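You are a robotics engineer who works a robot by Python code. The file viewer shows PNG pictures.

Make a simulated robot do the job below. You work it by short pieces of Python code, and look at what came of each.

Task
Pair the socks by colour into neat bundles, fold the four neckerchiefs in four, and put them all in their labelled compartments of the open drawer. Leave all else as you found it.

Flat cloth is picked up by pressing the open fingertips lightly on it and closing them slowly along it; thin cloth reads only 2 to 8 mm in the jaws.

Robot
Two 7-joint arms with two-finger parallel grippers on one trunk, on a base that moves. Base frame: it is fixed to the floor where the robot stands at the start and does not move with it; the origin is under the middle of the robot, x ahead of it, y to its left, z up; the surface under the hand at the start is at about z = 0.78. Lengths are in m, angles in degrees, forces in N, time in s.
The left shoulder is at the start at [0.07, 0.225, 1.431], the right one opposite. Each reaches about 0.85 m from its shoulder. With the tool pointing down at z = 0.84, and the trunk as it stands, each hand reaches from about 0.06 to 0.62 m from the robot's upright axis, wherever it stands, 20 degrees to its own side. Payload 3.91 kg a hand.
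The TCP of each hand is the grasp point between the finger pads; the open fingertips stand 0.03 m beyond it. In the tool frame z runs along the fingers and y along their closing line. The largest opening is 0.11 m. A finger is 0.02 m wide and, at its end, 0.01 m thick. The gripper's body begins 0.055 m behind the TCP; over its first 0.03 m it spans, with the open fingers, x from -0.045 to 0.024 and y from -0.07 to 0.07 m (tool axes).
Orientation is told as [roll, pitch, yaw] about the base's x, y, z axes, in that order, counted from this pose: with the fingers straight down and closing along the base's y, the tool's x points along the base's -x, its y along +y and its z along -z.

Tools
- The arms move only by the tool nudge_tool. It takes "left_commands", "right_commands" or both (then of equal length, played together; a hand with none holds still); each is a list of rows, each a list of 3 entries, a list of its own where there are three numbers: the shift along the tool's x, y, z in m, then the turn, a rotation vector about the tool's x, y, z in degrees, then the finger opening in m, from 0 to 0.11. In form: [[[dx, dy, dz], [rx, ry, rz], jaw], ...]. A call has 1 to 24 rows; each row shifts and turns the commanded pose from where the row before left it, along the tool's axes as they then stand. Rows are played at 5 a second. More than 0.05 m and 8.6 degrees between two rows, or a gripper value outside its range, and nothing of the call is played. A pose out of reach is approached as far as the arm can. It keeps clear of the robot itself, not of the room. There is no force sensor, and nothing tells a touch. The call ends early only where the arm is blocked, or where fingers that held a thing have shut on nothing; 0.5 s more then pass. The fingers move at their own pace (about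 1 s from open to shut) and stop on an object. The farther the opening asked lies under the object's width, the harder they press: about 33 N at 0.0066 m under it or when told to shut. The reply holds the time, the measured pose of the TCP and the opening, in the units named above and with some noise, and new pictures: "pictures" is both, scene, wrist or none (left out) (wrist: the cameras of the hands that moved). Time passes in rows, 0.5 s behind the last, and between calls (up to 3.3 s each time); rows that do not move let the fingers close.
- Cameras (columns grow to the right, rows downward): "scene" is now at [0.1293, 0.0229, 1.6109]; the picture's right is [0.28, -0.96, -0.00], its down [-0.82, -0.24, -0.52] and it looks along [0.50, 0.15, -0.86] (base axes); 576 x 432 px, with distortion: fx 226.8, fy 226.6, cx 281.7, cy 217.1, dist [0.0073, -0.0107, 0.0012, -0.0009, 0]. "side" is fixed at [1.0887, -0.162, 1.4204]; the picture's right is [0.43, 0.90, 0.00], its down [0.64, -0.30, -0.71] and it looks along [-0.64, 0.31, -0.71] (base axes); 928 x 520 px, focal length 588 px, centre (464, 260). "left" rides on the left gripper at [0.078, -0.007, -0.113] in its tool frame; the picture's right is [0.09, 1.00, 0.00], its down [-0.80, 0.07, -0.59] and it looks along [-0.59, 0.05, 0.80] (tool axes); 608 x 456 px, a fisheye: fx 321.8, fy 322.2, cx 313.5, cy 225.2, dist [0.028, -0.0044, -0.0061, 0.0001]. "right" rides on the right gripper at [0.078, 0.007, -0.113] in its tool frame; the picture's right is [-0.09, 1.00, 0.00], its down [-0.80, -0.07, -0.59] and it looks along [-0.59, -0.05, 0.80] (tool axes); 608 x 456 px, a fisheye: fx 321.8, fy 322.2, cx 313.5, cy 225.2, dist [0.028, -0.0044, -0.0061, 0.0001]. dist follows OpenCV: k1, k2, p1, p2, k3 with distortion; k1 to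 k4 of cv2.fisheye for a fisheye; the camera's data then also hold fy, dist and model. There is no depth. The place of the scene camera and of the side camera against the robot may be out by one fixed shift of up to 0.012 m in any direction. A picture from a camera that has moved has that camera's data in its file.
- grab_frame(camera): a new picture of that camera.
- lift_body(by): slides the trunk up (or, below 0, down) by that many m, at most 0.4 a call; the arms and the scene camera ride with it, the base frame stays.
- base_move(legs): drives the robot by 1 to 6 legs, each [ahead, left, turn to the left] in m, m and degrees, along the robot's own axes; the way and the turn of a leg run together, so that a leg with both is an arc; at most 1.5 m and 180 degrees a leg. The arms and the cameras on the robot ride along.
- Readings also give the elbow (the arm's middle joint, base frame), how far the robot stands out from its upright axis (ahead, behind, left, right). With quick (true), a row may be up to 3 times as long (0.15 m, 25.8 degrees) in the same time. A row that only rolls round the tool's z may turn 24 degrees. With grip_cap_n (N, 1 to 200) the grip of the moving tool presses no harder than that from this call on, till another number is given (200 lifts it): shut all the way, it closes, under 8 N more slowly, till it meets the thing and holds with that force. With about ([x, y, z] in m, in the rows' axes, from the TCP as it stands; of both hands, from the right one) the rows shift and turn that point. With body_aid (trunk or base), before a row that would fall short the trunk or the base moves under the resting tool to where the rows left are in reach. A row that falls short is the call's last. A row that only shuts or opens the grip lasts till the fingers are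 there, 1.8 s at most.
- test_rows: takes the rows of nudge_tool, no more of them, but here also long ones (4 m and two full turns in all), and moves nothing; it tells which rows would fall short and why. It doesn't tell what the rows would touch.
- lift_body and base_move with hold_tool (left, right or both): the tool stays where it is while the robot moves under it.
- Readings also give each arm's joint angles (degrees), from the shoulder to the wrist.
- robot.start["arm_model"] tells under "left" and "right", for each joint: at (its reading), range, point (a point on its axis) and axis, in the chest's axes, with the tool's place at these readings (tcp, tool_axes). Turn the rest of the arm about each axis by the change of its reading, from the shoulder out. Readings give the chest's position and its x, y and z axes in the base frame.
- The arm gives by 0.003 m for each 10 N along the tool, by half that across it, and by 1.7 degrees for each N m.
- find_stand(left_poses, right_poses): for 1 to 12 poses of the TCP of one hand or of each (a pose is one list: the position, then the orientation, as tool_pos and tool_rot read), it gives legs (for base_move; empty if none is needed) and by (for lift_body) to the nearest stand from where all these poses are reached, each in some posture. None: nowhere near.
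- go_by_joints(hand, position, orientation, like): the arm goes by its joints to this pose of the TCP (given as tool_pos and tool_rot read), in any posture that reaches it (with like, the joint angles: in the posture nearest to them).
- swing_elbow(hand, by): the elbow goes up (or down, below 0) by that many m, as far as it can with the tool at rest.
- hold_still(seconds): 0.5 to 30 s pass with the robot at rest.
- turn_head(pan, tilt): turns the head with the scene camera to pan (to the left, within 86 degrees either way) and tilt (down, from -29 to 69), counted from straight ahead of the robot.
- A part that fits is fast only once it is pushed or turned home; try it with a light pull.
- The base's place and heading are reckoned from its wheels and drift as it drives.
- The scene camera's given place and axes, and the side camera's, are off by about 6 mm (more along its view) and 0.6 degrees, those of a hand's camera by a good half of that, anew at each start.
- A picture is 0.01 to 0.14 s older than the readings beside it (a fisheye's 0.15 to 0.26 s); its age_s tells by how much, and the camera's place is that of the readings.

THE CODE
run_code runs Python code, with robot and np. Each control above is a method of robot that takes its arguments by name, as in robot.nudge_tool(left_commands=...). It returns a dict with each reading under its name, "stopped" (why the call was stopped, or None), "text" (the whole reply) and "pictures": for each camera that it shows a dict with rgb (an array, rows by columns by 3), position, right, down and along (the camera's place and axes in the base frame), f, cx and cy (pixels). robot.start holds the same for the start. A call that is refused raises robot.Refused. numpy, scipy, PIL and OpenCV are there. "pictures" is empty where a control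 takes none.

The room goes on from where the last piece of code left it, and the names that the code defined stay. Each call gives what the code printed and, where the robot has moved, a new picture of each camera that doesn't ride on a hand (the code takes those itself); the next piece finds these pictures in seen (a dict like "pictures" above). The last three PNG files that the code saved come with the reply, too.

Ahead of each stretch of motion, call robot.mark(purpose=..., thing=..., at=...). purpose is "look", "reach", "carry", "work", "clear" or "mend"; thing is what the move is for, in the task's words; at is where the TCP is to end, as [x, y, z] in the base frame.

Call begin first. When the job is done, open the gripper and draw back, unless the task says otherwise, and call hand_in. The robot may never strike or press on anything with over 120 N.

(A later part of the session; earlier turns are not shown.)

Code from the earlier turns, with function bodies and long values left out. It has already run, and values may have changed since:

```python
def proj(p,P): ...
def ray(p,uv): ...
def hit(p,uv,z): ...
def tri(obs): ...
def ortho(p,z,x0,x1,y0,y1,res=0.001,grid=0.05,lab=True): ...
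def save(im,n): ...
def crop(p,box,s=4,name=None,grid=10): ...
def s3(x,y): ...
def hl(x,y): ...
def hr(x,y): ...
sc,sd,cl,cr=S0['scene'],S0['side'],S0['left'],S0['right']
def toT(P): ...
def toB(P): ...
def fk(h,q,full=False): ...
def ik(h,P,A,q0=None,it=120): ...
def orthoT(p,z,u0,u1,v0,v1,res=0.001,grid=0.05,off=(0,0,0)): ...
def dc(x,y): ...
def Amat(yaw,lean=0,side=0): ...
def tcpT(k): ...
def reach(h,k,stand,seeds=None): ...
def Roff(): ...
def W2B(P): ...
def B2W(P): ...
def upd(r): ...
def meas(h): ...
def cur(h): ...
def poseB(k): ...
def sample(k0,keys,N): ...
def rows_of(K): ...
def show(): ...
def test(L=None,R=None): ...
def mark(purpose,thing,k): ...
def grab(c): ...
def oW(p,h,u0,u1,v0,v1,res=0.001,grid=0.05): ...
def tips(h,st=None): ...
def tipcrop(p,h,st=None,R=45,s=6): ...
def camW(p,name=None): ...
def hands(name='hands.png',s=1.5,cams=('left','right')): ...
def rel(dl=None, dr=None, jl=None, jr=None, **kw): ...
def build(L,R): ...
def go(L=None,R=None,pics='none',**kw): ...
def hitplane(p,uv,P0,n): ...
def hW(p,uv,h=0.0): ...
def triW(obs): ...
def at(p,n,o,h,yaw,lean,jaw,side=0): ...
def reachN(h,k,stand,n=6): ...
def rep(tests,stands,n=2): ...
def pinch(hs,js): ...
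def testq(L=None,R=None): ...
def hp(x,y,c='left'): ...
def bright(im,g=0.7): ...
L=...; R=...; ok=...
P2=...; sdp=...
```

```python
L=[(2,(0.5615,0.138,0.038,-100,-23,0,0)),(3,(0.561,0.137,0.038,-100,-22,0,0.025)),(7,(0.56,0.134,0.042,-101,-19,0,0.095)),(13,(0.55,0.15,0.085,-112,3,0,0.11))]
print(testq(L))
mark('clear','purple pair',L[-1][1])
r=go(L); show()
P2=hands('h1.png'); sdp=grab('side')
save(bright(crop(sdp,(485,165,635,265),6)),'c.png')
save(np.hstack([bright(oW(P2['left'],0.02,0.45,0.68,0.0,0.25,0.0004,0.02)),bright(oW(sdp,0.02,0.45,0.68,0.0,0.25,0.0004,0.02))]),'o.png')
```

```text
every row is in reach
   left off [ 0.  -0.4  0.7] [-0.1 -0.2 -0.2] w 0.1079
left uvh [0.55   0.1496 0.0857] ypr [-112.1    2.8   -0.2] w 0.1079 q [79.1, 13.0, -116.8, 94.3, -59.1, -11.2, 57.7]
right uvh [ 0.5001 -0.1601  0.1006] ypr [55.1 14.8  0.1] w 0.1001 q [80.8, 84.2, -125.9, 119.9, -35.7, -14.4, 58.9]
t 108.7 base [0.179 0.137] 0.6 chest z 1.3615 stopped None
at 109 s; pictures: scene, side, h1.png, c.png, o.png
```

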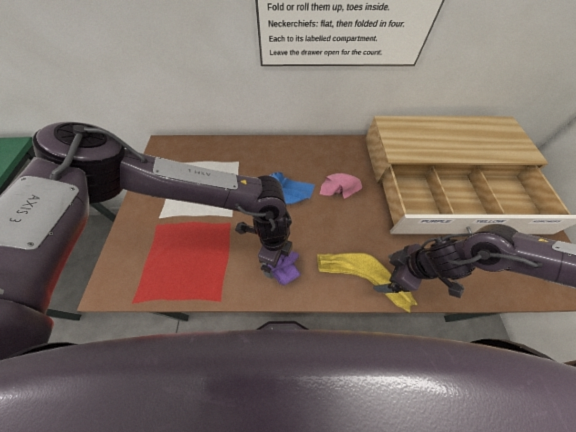

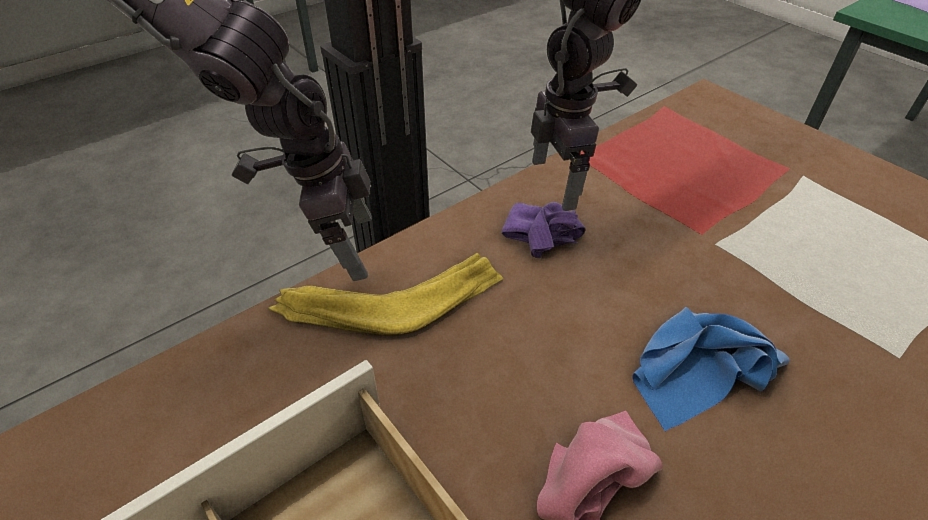

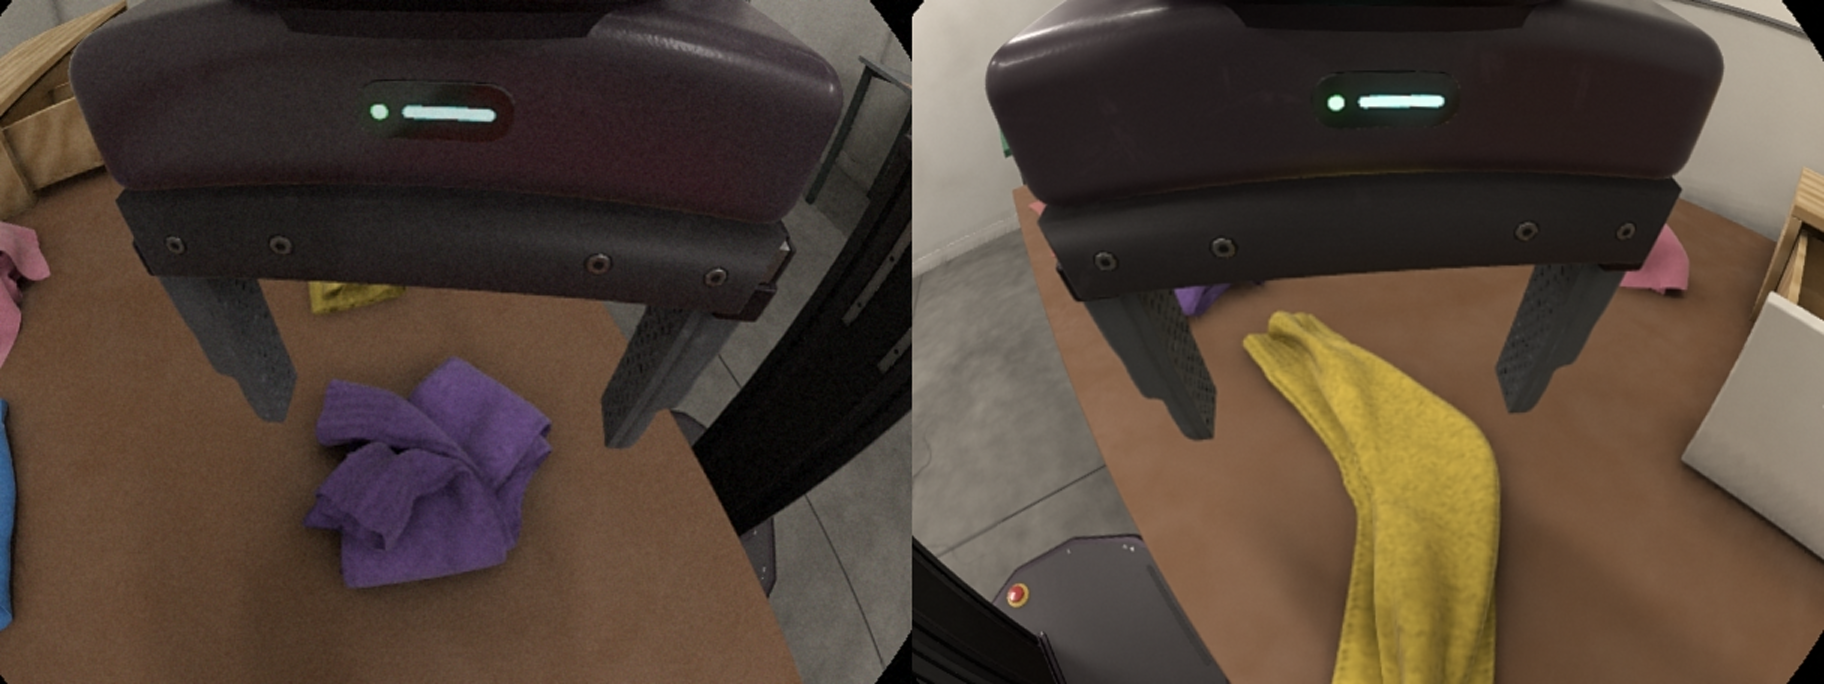

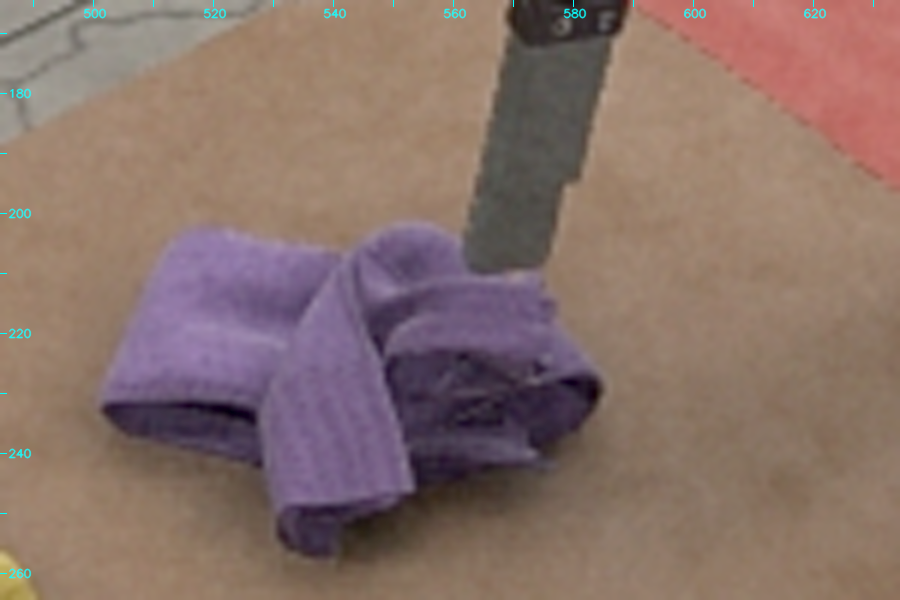

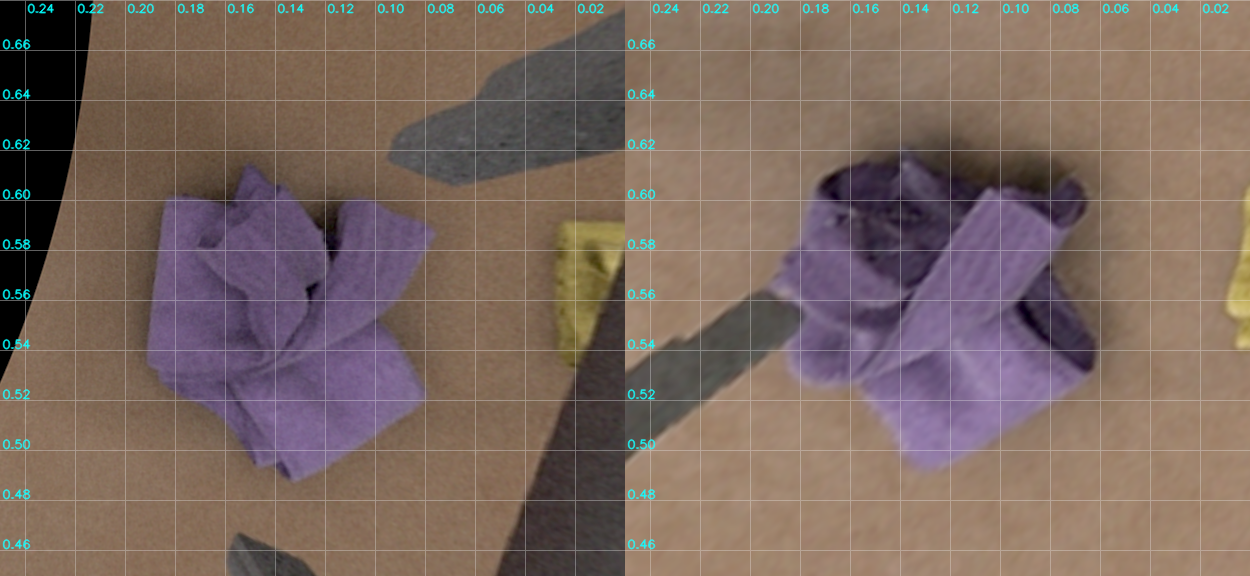

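```python
def hcrop(p,box,s=4,name=None):
    # crop in the upright (turned) hand picture, labelled in its own 1x pixels
    q=dict(rgb=np.ascontiguousarray(p['rgb'][::-1,::-1])); im=bright(crop(q,box,s))
    if name: save(im,name)
    return im
def hu(x,y): return (607-x,455-y)
scp=grab('scene')
save(np.hstack([hcrop(P2['left'],(190,225,380,400),5),bright(crop(sdp,(495,180,595,267),10))[:875].tolist()+[[[0,0,0]]*1000]*5]).astype(np.uint8),'c.png')
for nme,a_,b_ in [('inner end A',(553,246),(211,289)),('inner end B',(538,257),(220,254)),('inner end C',(531,249),(220,254)),('outer end A',(574,210),(259,365)),('outer B',(551,222),(245,296)),('outer C',(576,222),(213,330)),('horn',(576,241),(204,348))]:
    print(nme,triW([(sdp,a_),(P2['left'],hu(*b_))]))
```

```text
inner end A (array([0.6014, 0.1061, 0.018 ]), [0.0012, 0.0012])
inner end B (array([0.5945, 0.0752, 0.0119]), [0.0065, 0.0065])
inner end C (array([0.5876, 0.0755, 0.0185]), [0.001, 0.001])
outer end A (array([0.5787, 0.1755, 0.0371]), [0.0008, 0.0008])
outer B (array([0.576 , 0.1273, 0.0365]), [0.0011, 0.0011])
outer C (array([0.6025, 0.1503, 0.0432]), [0.0016, 0.0016])
horn (array([0.6137, 0.1472, 0.0123]), [0.0004, 0.0004])
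at 109 s; pictures: c.png
```

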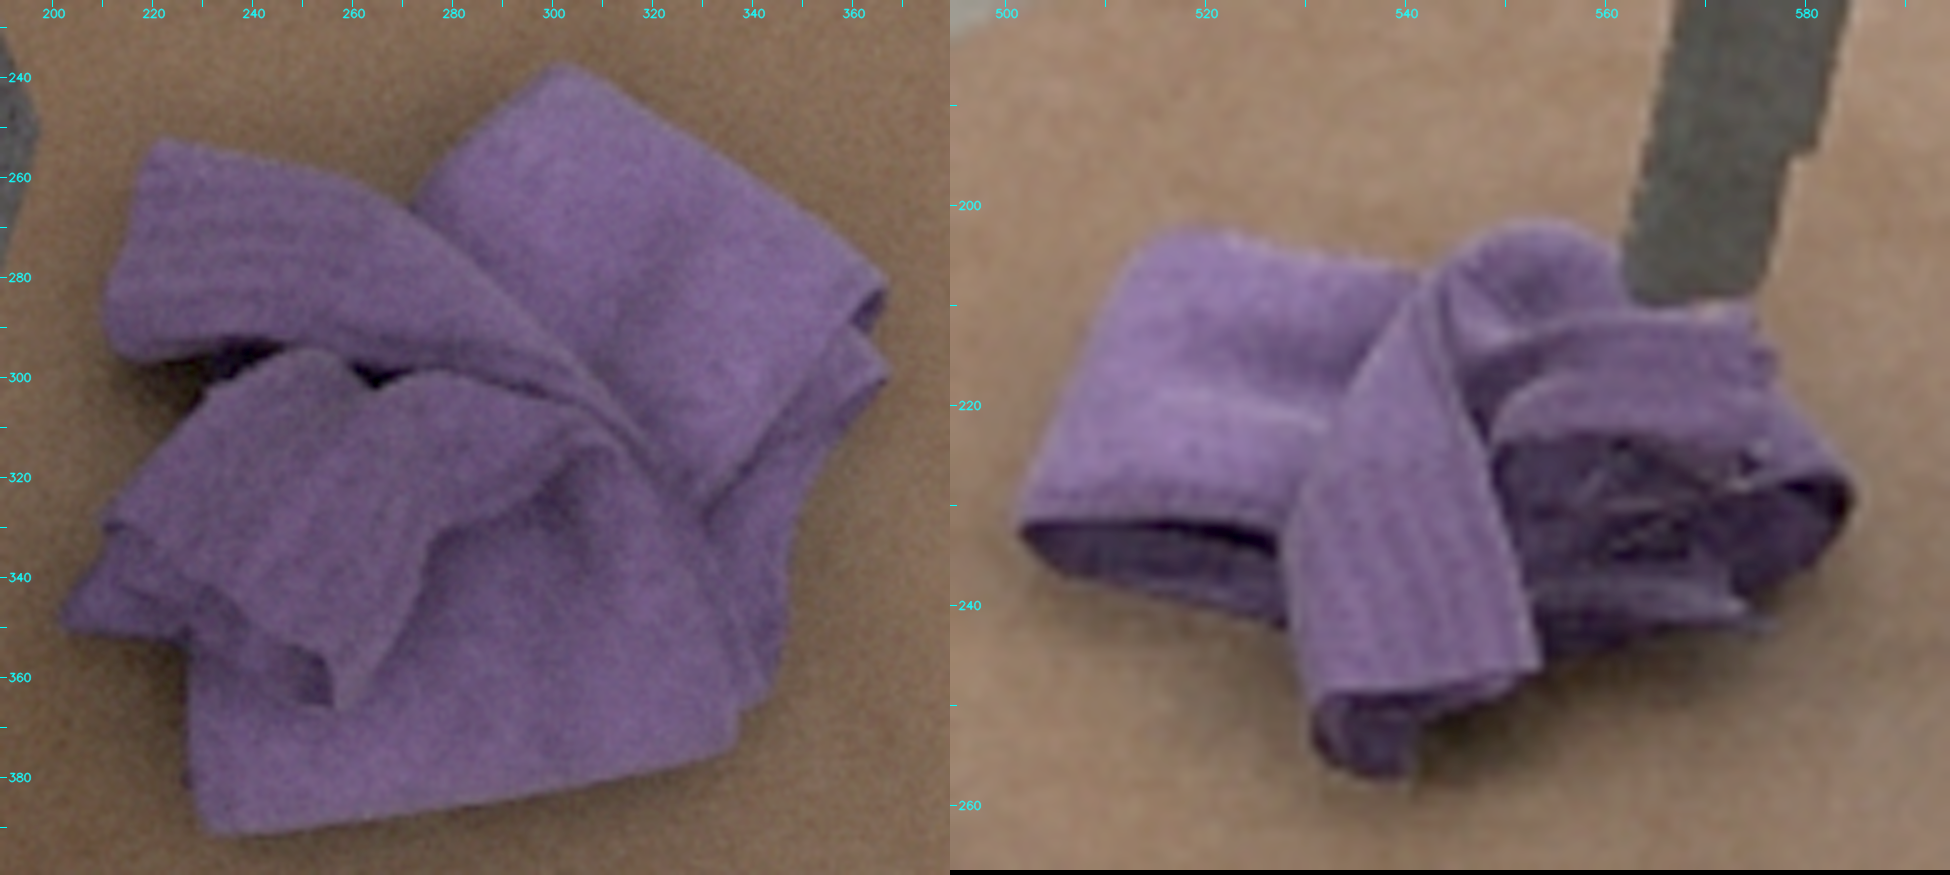

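```python
L=[(4,(0.592,0.195,0.07,-114,3,0,0.03)),(6,(0.600,0.203,0.045,-114,3,0,0.015)),(8,(0.600,0.200,0.027,-114,3,0,0.015)),(13,(0.583,0.155,0.028,-114,0,0,0.015)),(19,(0.553,0.095,0.034,-114,-3,0,0.015)),(23,(0.556,0.09,0.075,-114,0,0,0.015))]
print(testq(L))
mark('mend','purple pair',L[4][1])
r=go(L); 
P2=hands('h1.png'); sdp=grab('side')
save(bright(crop(sdp,(485,165,635,265),6)),'c.png')
```

```text
every row is in reach
   left off [ 0.  -0.5  0.2] [ 0.  -0.1  0.1] w 0.0146
at 114 s; pictures: scene, side, h1.png, c.png
```

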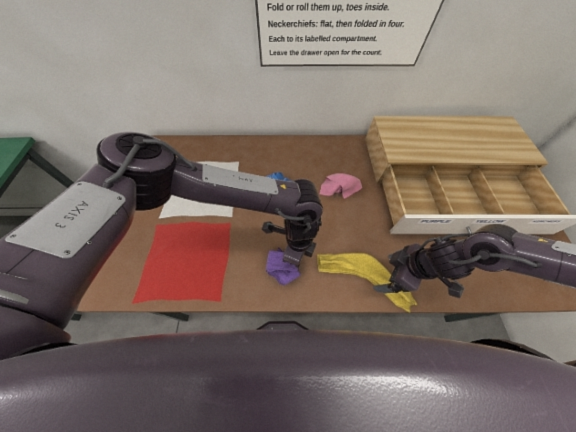

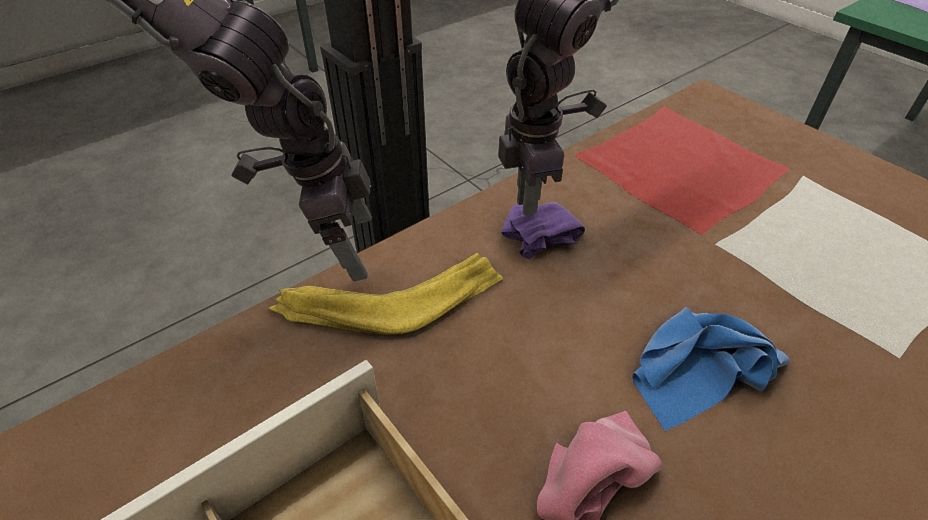

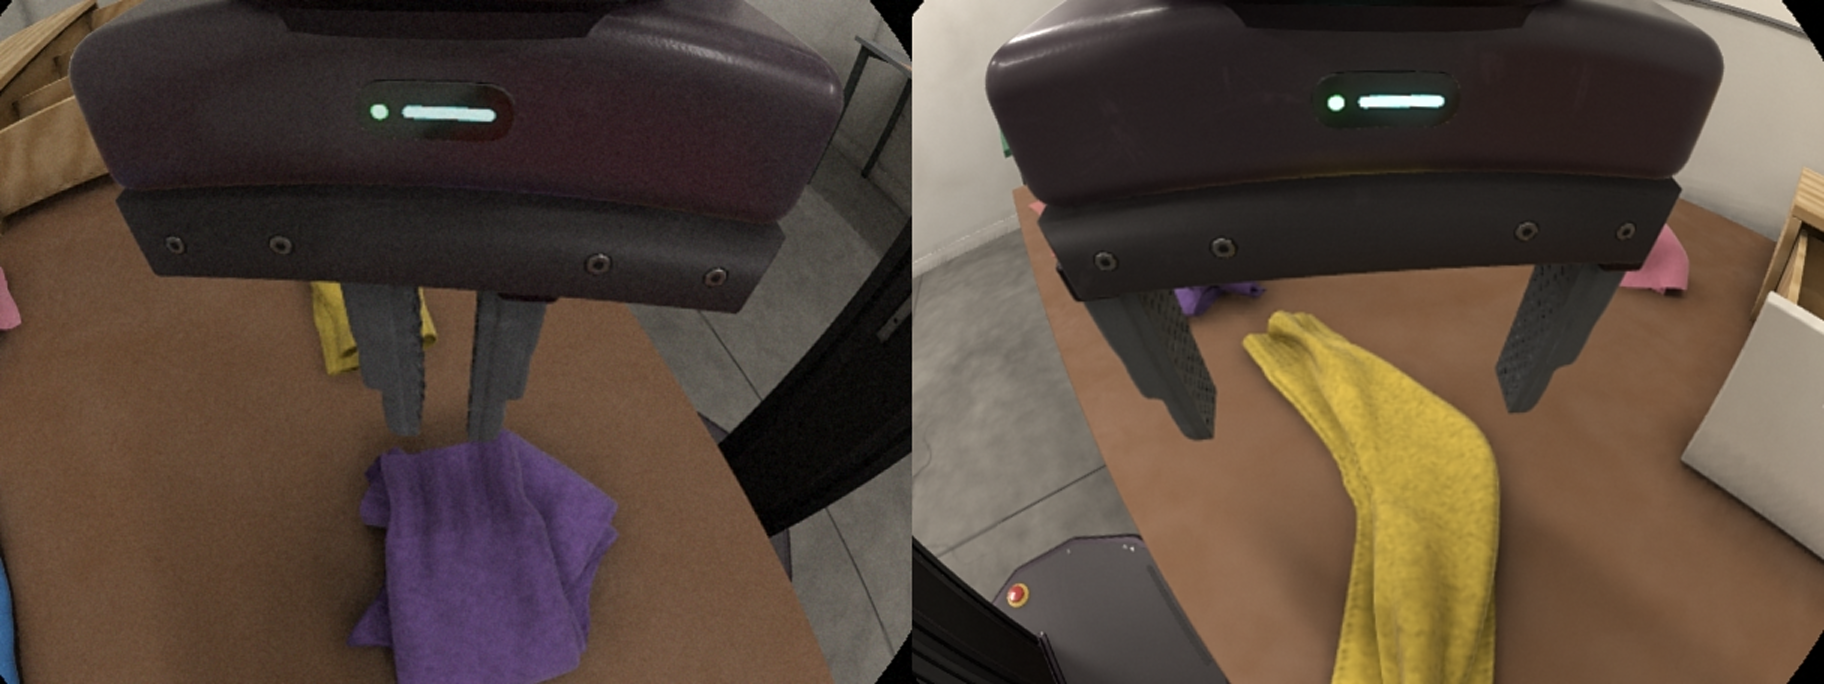

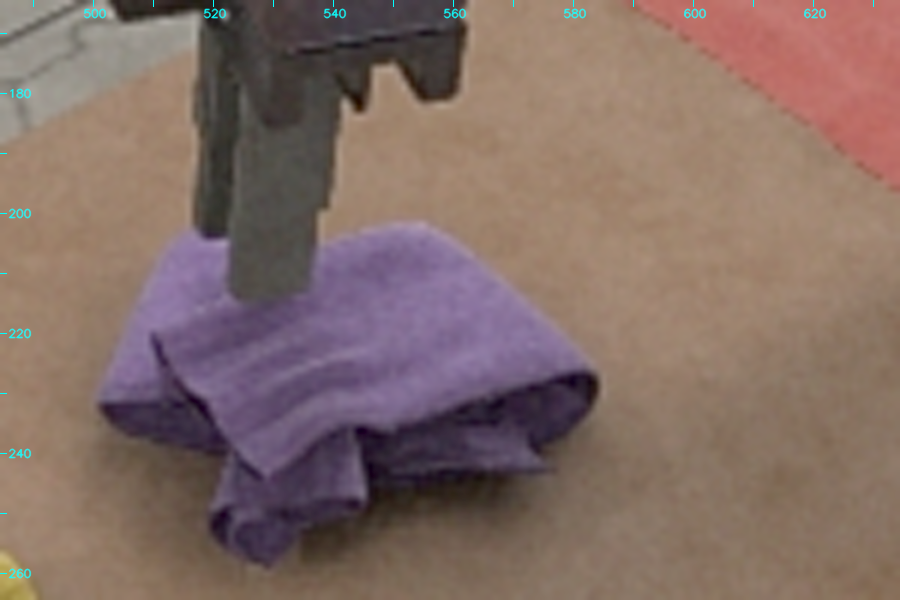

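```python
print('right wall base',toT(hit(sc,[s3(1385,880),s3(1500,1230)],0.0)).round(2))
print('green table',toT(hit(sc,[s3(160,375),s3(0,580)],0.78)).round(2))
L=[(6,(0.555,0.21,0.115,-105,10,0,0.03)),(14,(0.55,0.36,0.11,-90,20,0,0.05))]
R=[(3,(0.503,-0.145,0.103,56,14,0,0.105)),(11,(0.54,0.06,0.09,63,5,0,0.11)),(16,(0.553,0.128,0.055,65,0,0,0.11))]
print(testq(L,R))
mark('reach','purple bundle',R[-1][1])
r=go(L,R); show()
P2=hands('h1.png'); sdp=grab('side')
save(np.hstack([bright(oW(P2['right'],0.015,0.45,0.68,0.0,0.25,0.0004,0.02)),bright(oW(sdp,0.015,0.45,0.68,0.0,0.25,0.0004,0.02))]),'o.png')
```

```text
right wall base [[ 0.56 -1.23  0.  ]
 [-0.08 -1.23  0.  ]]
green table [[1.19 1.36 0.78]
 [0.7  1.33 0.78]]
every row is in reach
   left off [-0.4 -0.2 -0.2] [0.2 0.3 0.1] w 0.0505
   right off [ 0.5 -0.2  0.8] [-0.1  0.3 -0.1] w 0.1081
left uvh [0.5496 0.3598 0.1098] ypr [-89.8  20.3   0.1] w 0.0505 q [79.0, 66.0, -116.5, 110.0, -43.4, -0.4, 38.0]
right uvh [0.5535 0.1278 0.0558] ypr [64.9  0.3 -0.1] w 0.1081 q [70.6, 12.9, -111.4, 88.5, -63.2, -18.6, 100.2]
t 118.2 base [0.179 0.137] 0.6 chest z 1.3603 stopped None
at 118 s; pictures: scene, side, h1.png, o.png
```

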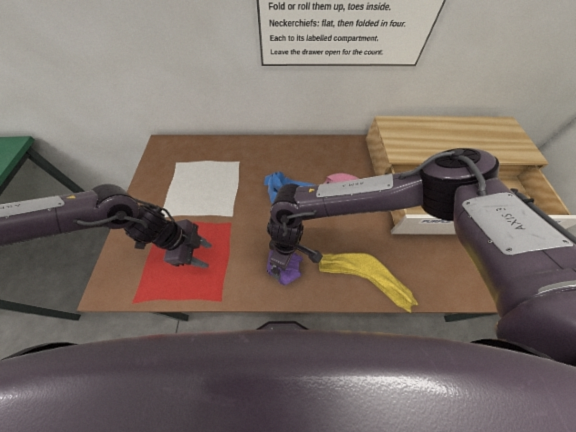

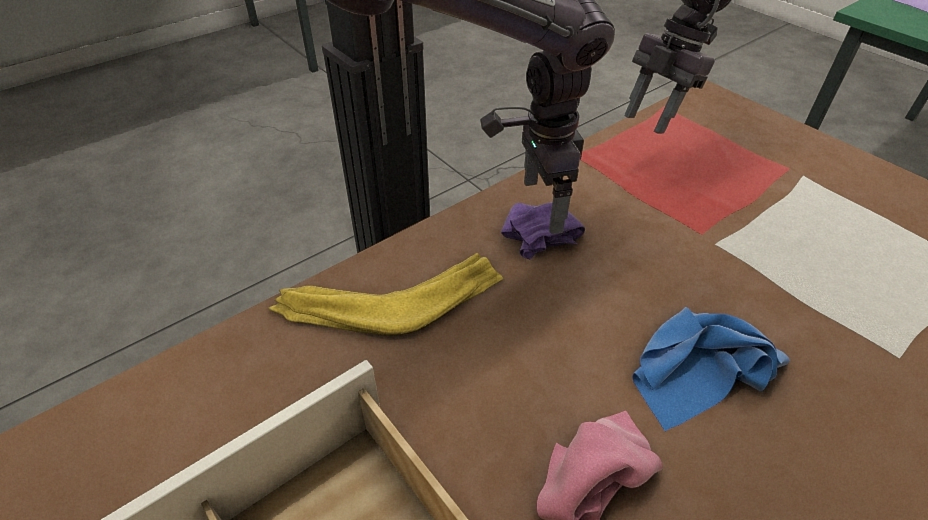

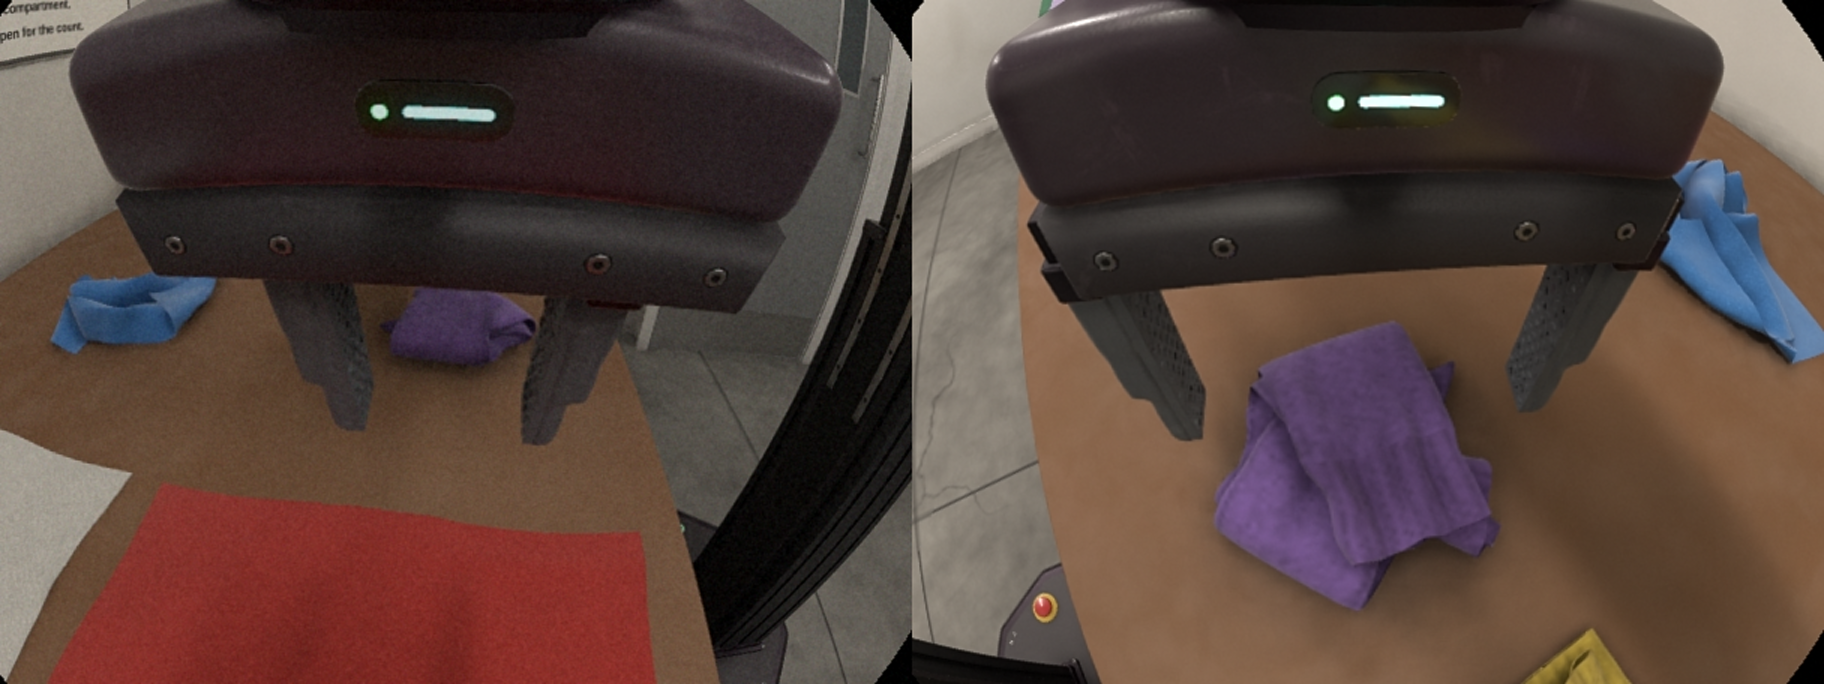

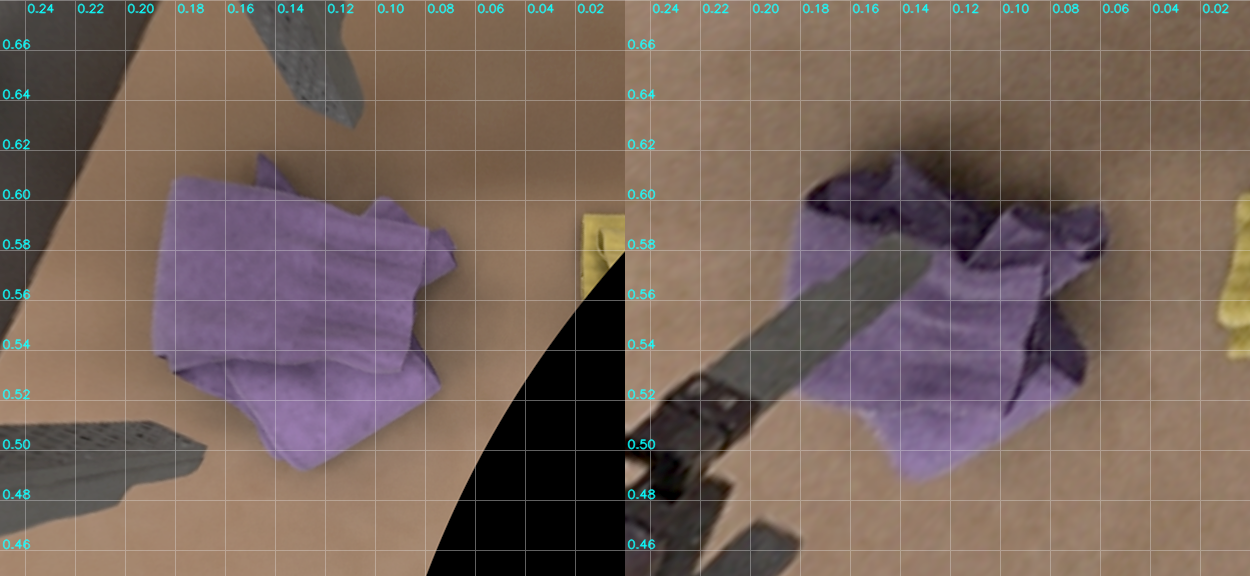

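```python
R=[(7,(0.558,0.137,0.0025,65,0,0,0.11))]
r=go(None,R)
r=rel(None,[(0,0,0)]*2,None,[0.06,0.03],grip_cap_n=10); show()
P2=hands('h1.png'); sdp=grab('side')
save(bright(crop(sdp,(485,165,635,265),6)),'c.png')
```

```text
right off [ 0.5  0.7 -0.4] [0.  0.1 0. ] w 0.1081
left uvh [0.5495 0.3601 0.1098] ypr [-89.8  20.3   0.1] w 0.0505 q [78.9, 65.9, -116.6, 109.8, -43.2, -0.4, 37.9]
right uvh [0.5581 0.1376 0.0021] ypr [65.   0.1  0.1] w 0.03 q [65.1, 7.7, -114.6, 76.4, -57.0, -17.7, 94.3]
t 125.9 base [0.179 0.137] 0.6 chest z 1.3614 stopped None
at 127 s; pictures: scene, side, h1.png, c.png
```

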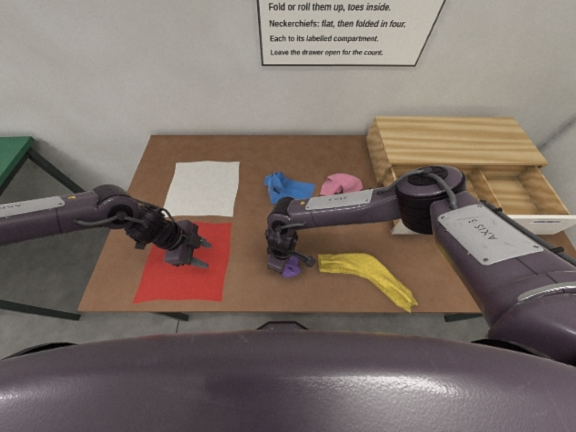

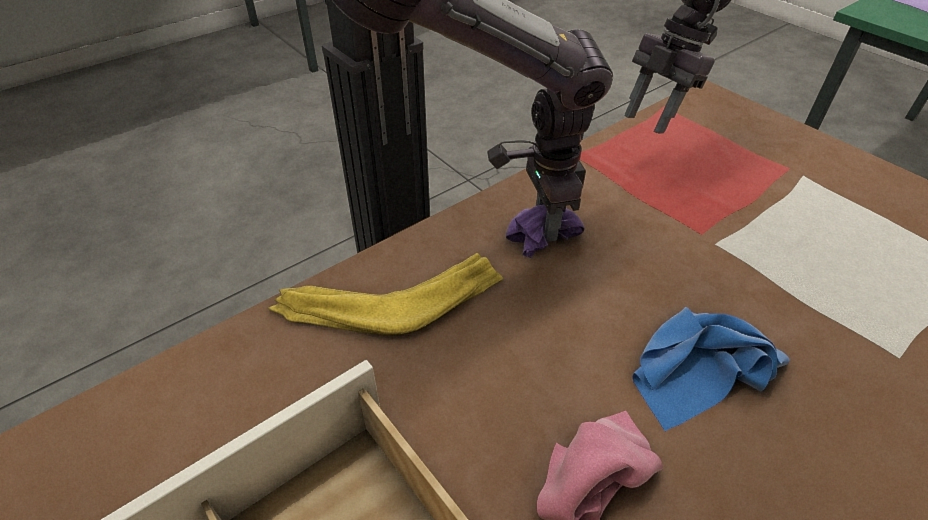

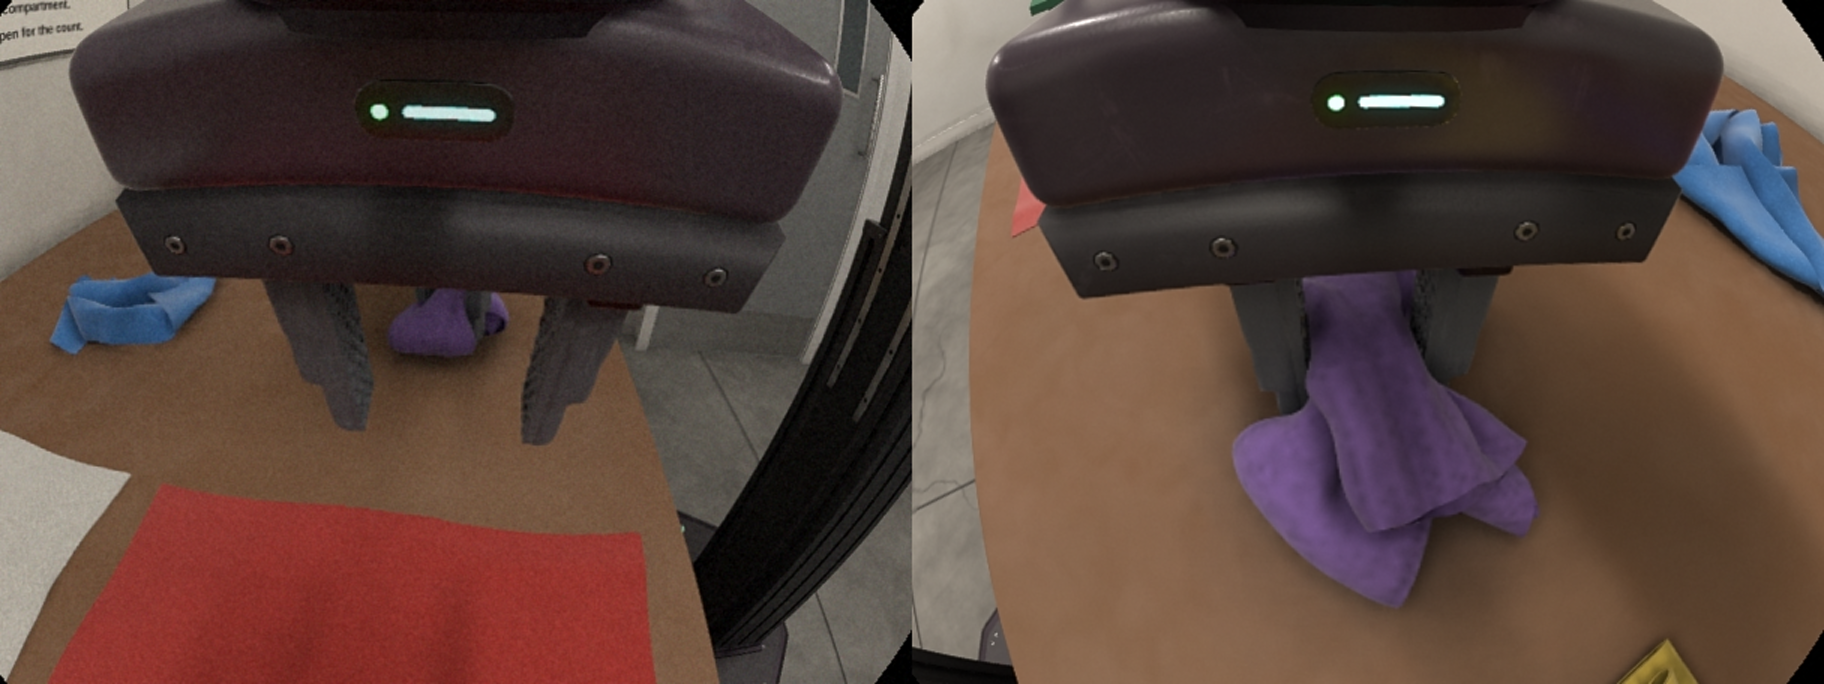

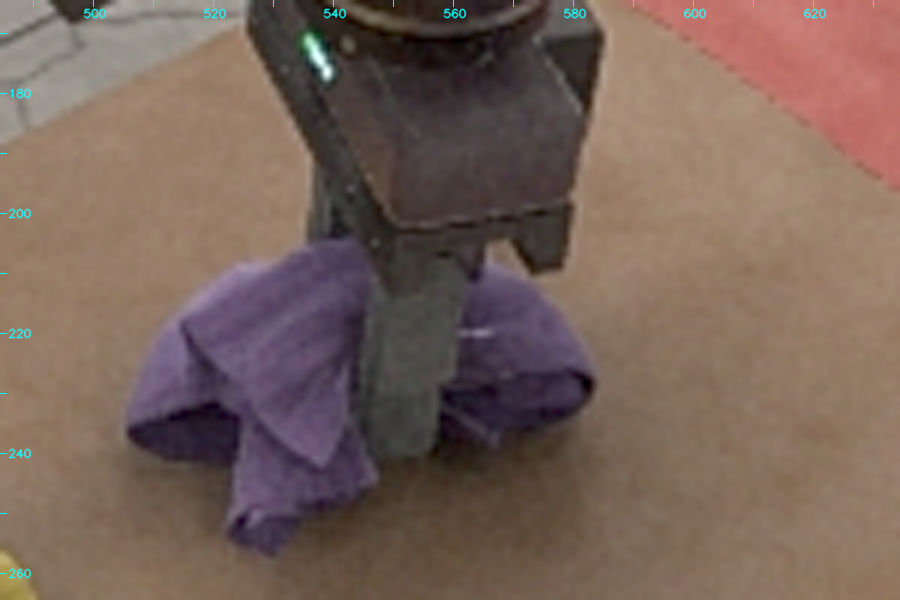

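```python
R=[(1,(0.558,0.137,0.0025,65,0,0,0.017)),(3,(0.558,0.137,0.003,65,0,0,0.017)),(8,(0.56,0.125,0.06,65,0,0,0.017)),(16,(0.59,0.02,0.185,70,5,0,0.017))]
print(testq(None,R))
mark('carry','purple bundle',(0.80,-0.36,0.025,85,0,0))
r=go(None,R); show()
P2=hands('h1.png')
```

```text
every row is in reach
   right off [-0.   0.1  0.5] [ 0.2 -0.3  0. ] w 0.0192
left uvh [0.5496 0.3599 0.1098] ypr [-89.8  20.3   0.1] w 0.0505 q [78.9, 66.0, -116.6, 109.7, -43.1, -0.3, 37.8]
right uvh [0.59   0.0201 0.1855] ypr [70.2  4.7  0. ] w 0.0192 q [86.2, 40.2, -105.7, 111.3, -69.2, -9.4, 89.6]
t 131.9 base [0.179 0.137] 0.6 chest z 1.3617 stopped None
at 132 s; pictures: scene, side, h1.png
```

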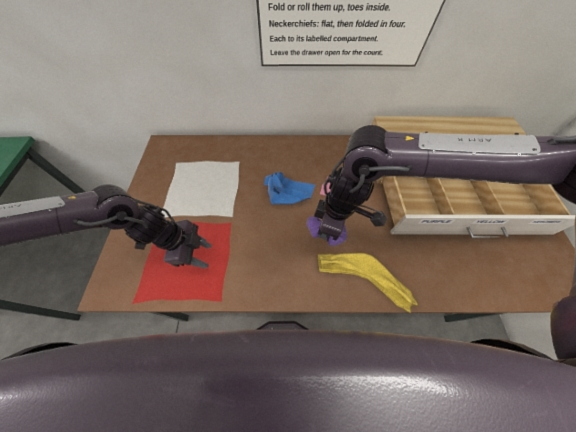

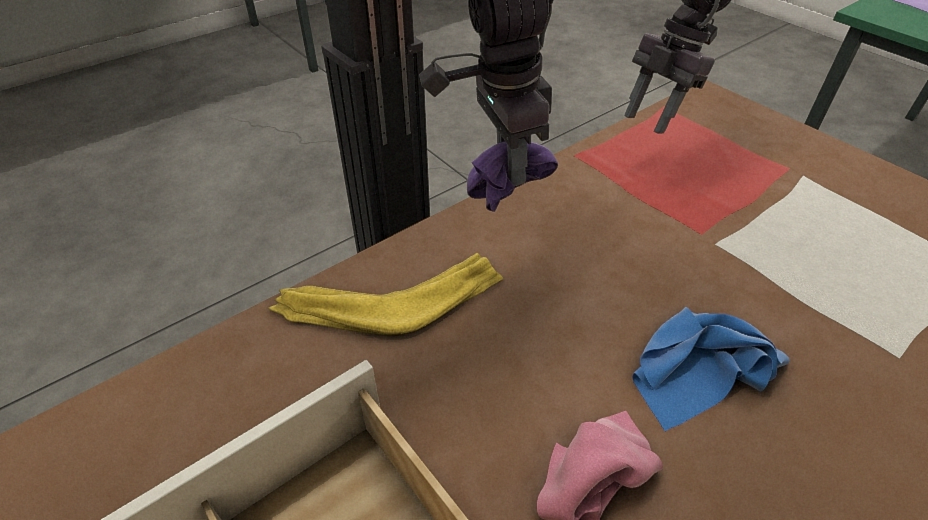

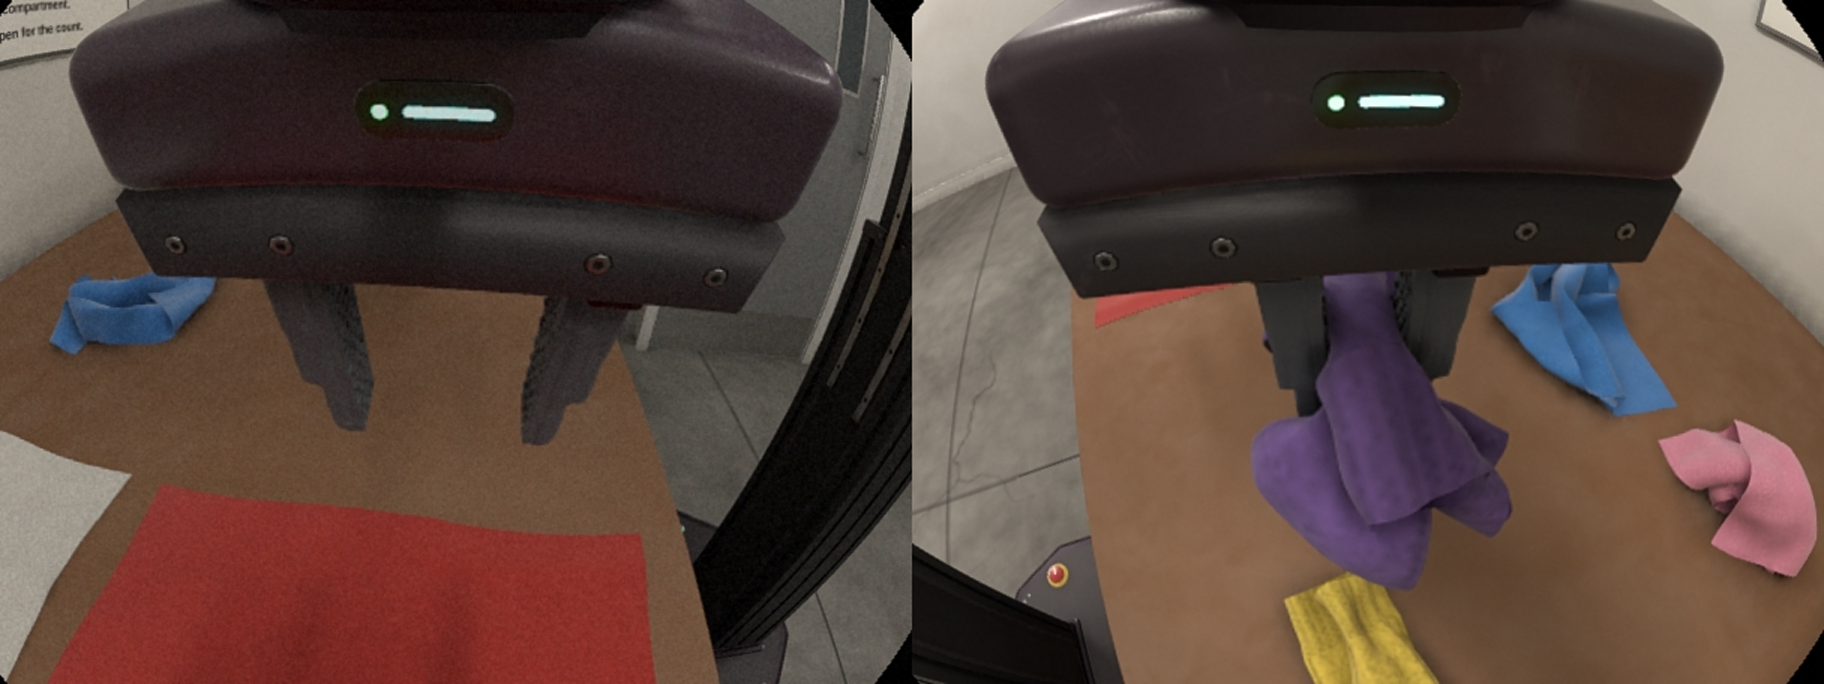

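```python
r=upd(robot.base_move(legs=[[0,-0.21,-0.5]])); show()
R=[(7,(0.70,-0.28,0.19,76,3,0,0.017)),(14,(0.797,-0.36,0.165,82,0,0,0.017))]
print(testq(None,R))
print(testq(None,R+[(22,(0.797,-0.36,0.025,82,0,0,0.017))]))
scp=grab('scene')
save(oW(scp,0.10,0.6,1.0,-0.9,-0.2,0.0007),'o.png')
```

```text
left uvh [0.5521 0.1464 0.11  ] ypr [-90.1  20.2   0.1] w 0.0505 q [78.9, 65.9, -116.6, 109.7, -43.1, -0.3, 37.8]
right uvh [ 0.5908 -0.1936  0.1851] ypr [69.8  4.7  0. ] w 0.0192 q [86.2, 40.2, -105.7, 111.3, -69.2, -9.4, 89.6]
t 134.3 base [ 0.177 -0.072] 0.1 chest z 1.3617 stopped None
every row is in reach
every row is in reach
at 134 s; pictures: scene, side, o.png
```

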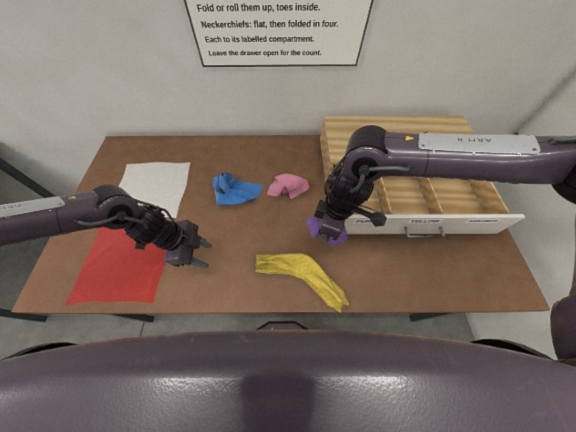

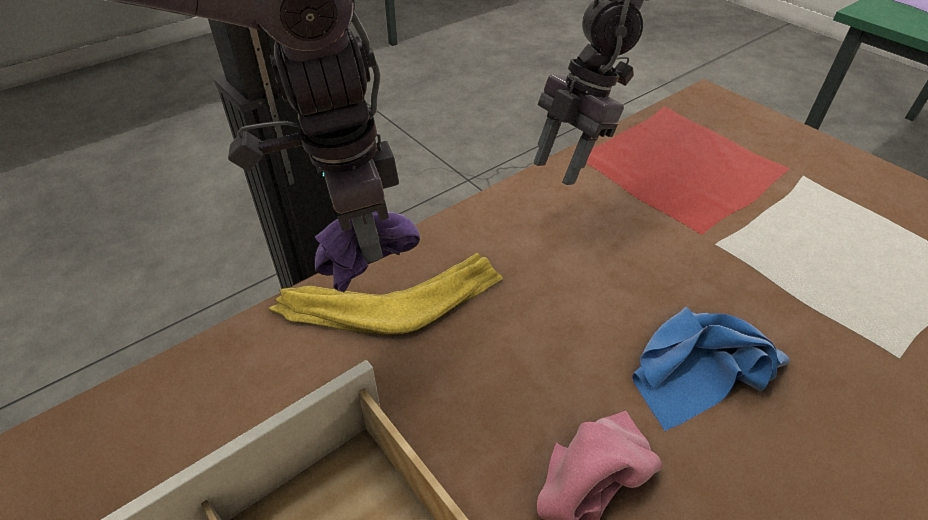

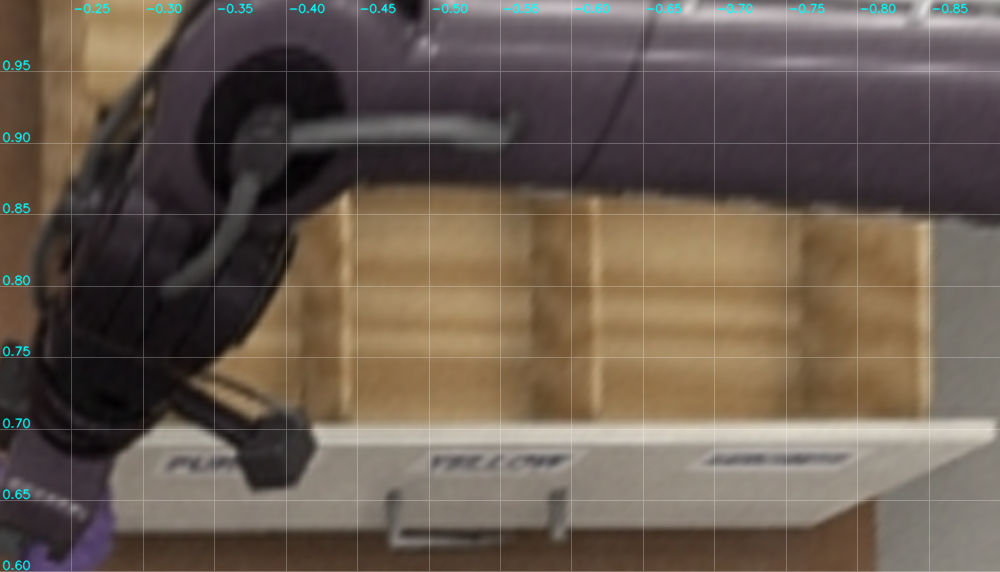

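```python
r=go(None,R); show()
P2=hands('h1.png',2,('right',)); sdp=grab('side'); PD1=P2['right']
save(np.hstack([oW(PD1,0.10,0.62,1.0,-0.7,-0.2,0.0007),oW(PD1,0.02,0.62,1.0,-0.7,-0.2,0.0007)]),'o.png')
```

```text
right off [-0.   1.6  0.2] [-0.2  0.2 -0.1] w 0.0186
left uvh [0.552  0.1473 0.1099] ypr [-90.1  20.3   0.1] w 0.0505 q [79.0, 66.2, -116.6, 110.0, -43.2, -0.4, 37.9]
right uvh [ 0.797  -0.3584  0.1652] ypr [81.8  0.2 -0.1] w 0.0186 q [87.3, 26.9, -115.3, 49.3, -67.3, 15.0, 34.4]
t 138.2 base [ 0.177 -0.072] 0.1 chest z 1.3608 stopped None
at 139 s; pictures: scene, side, h1.png, o.png
```

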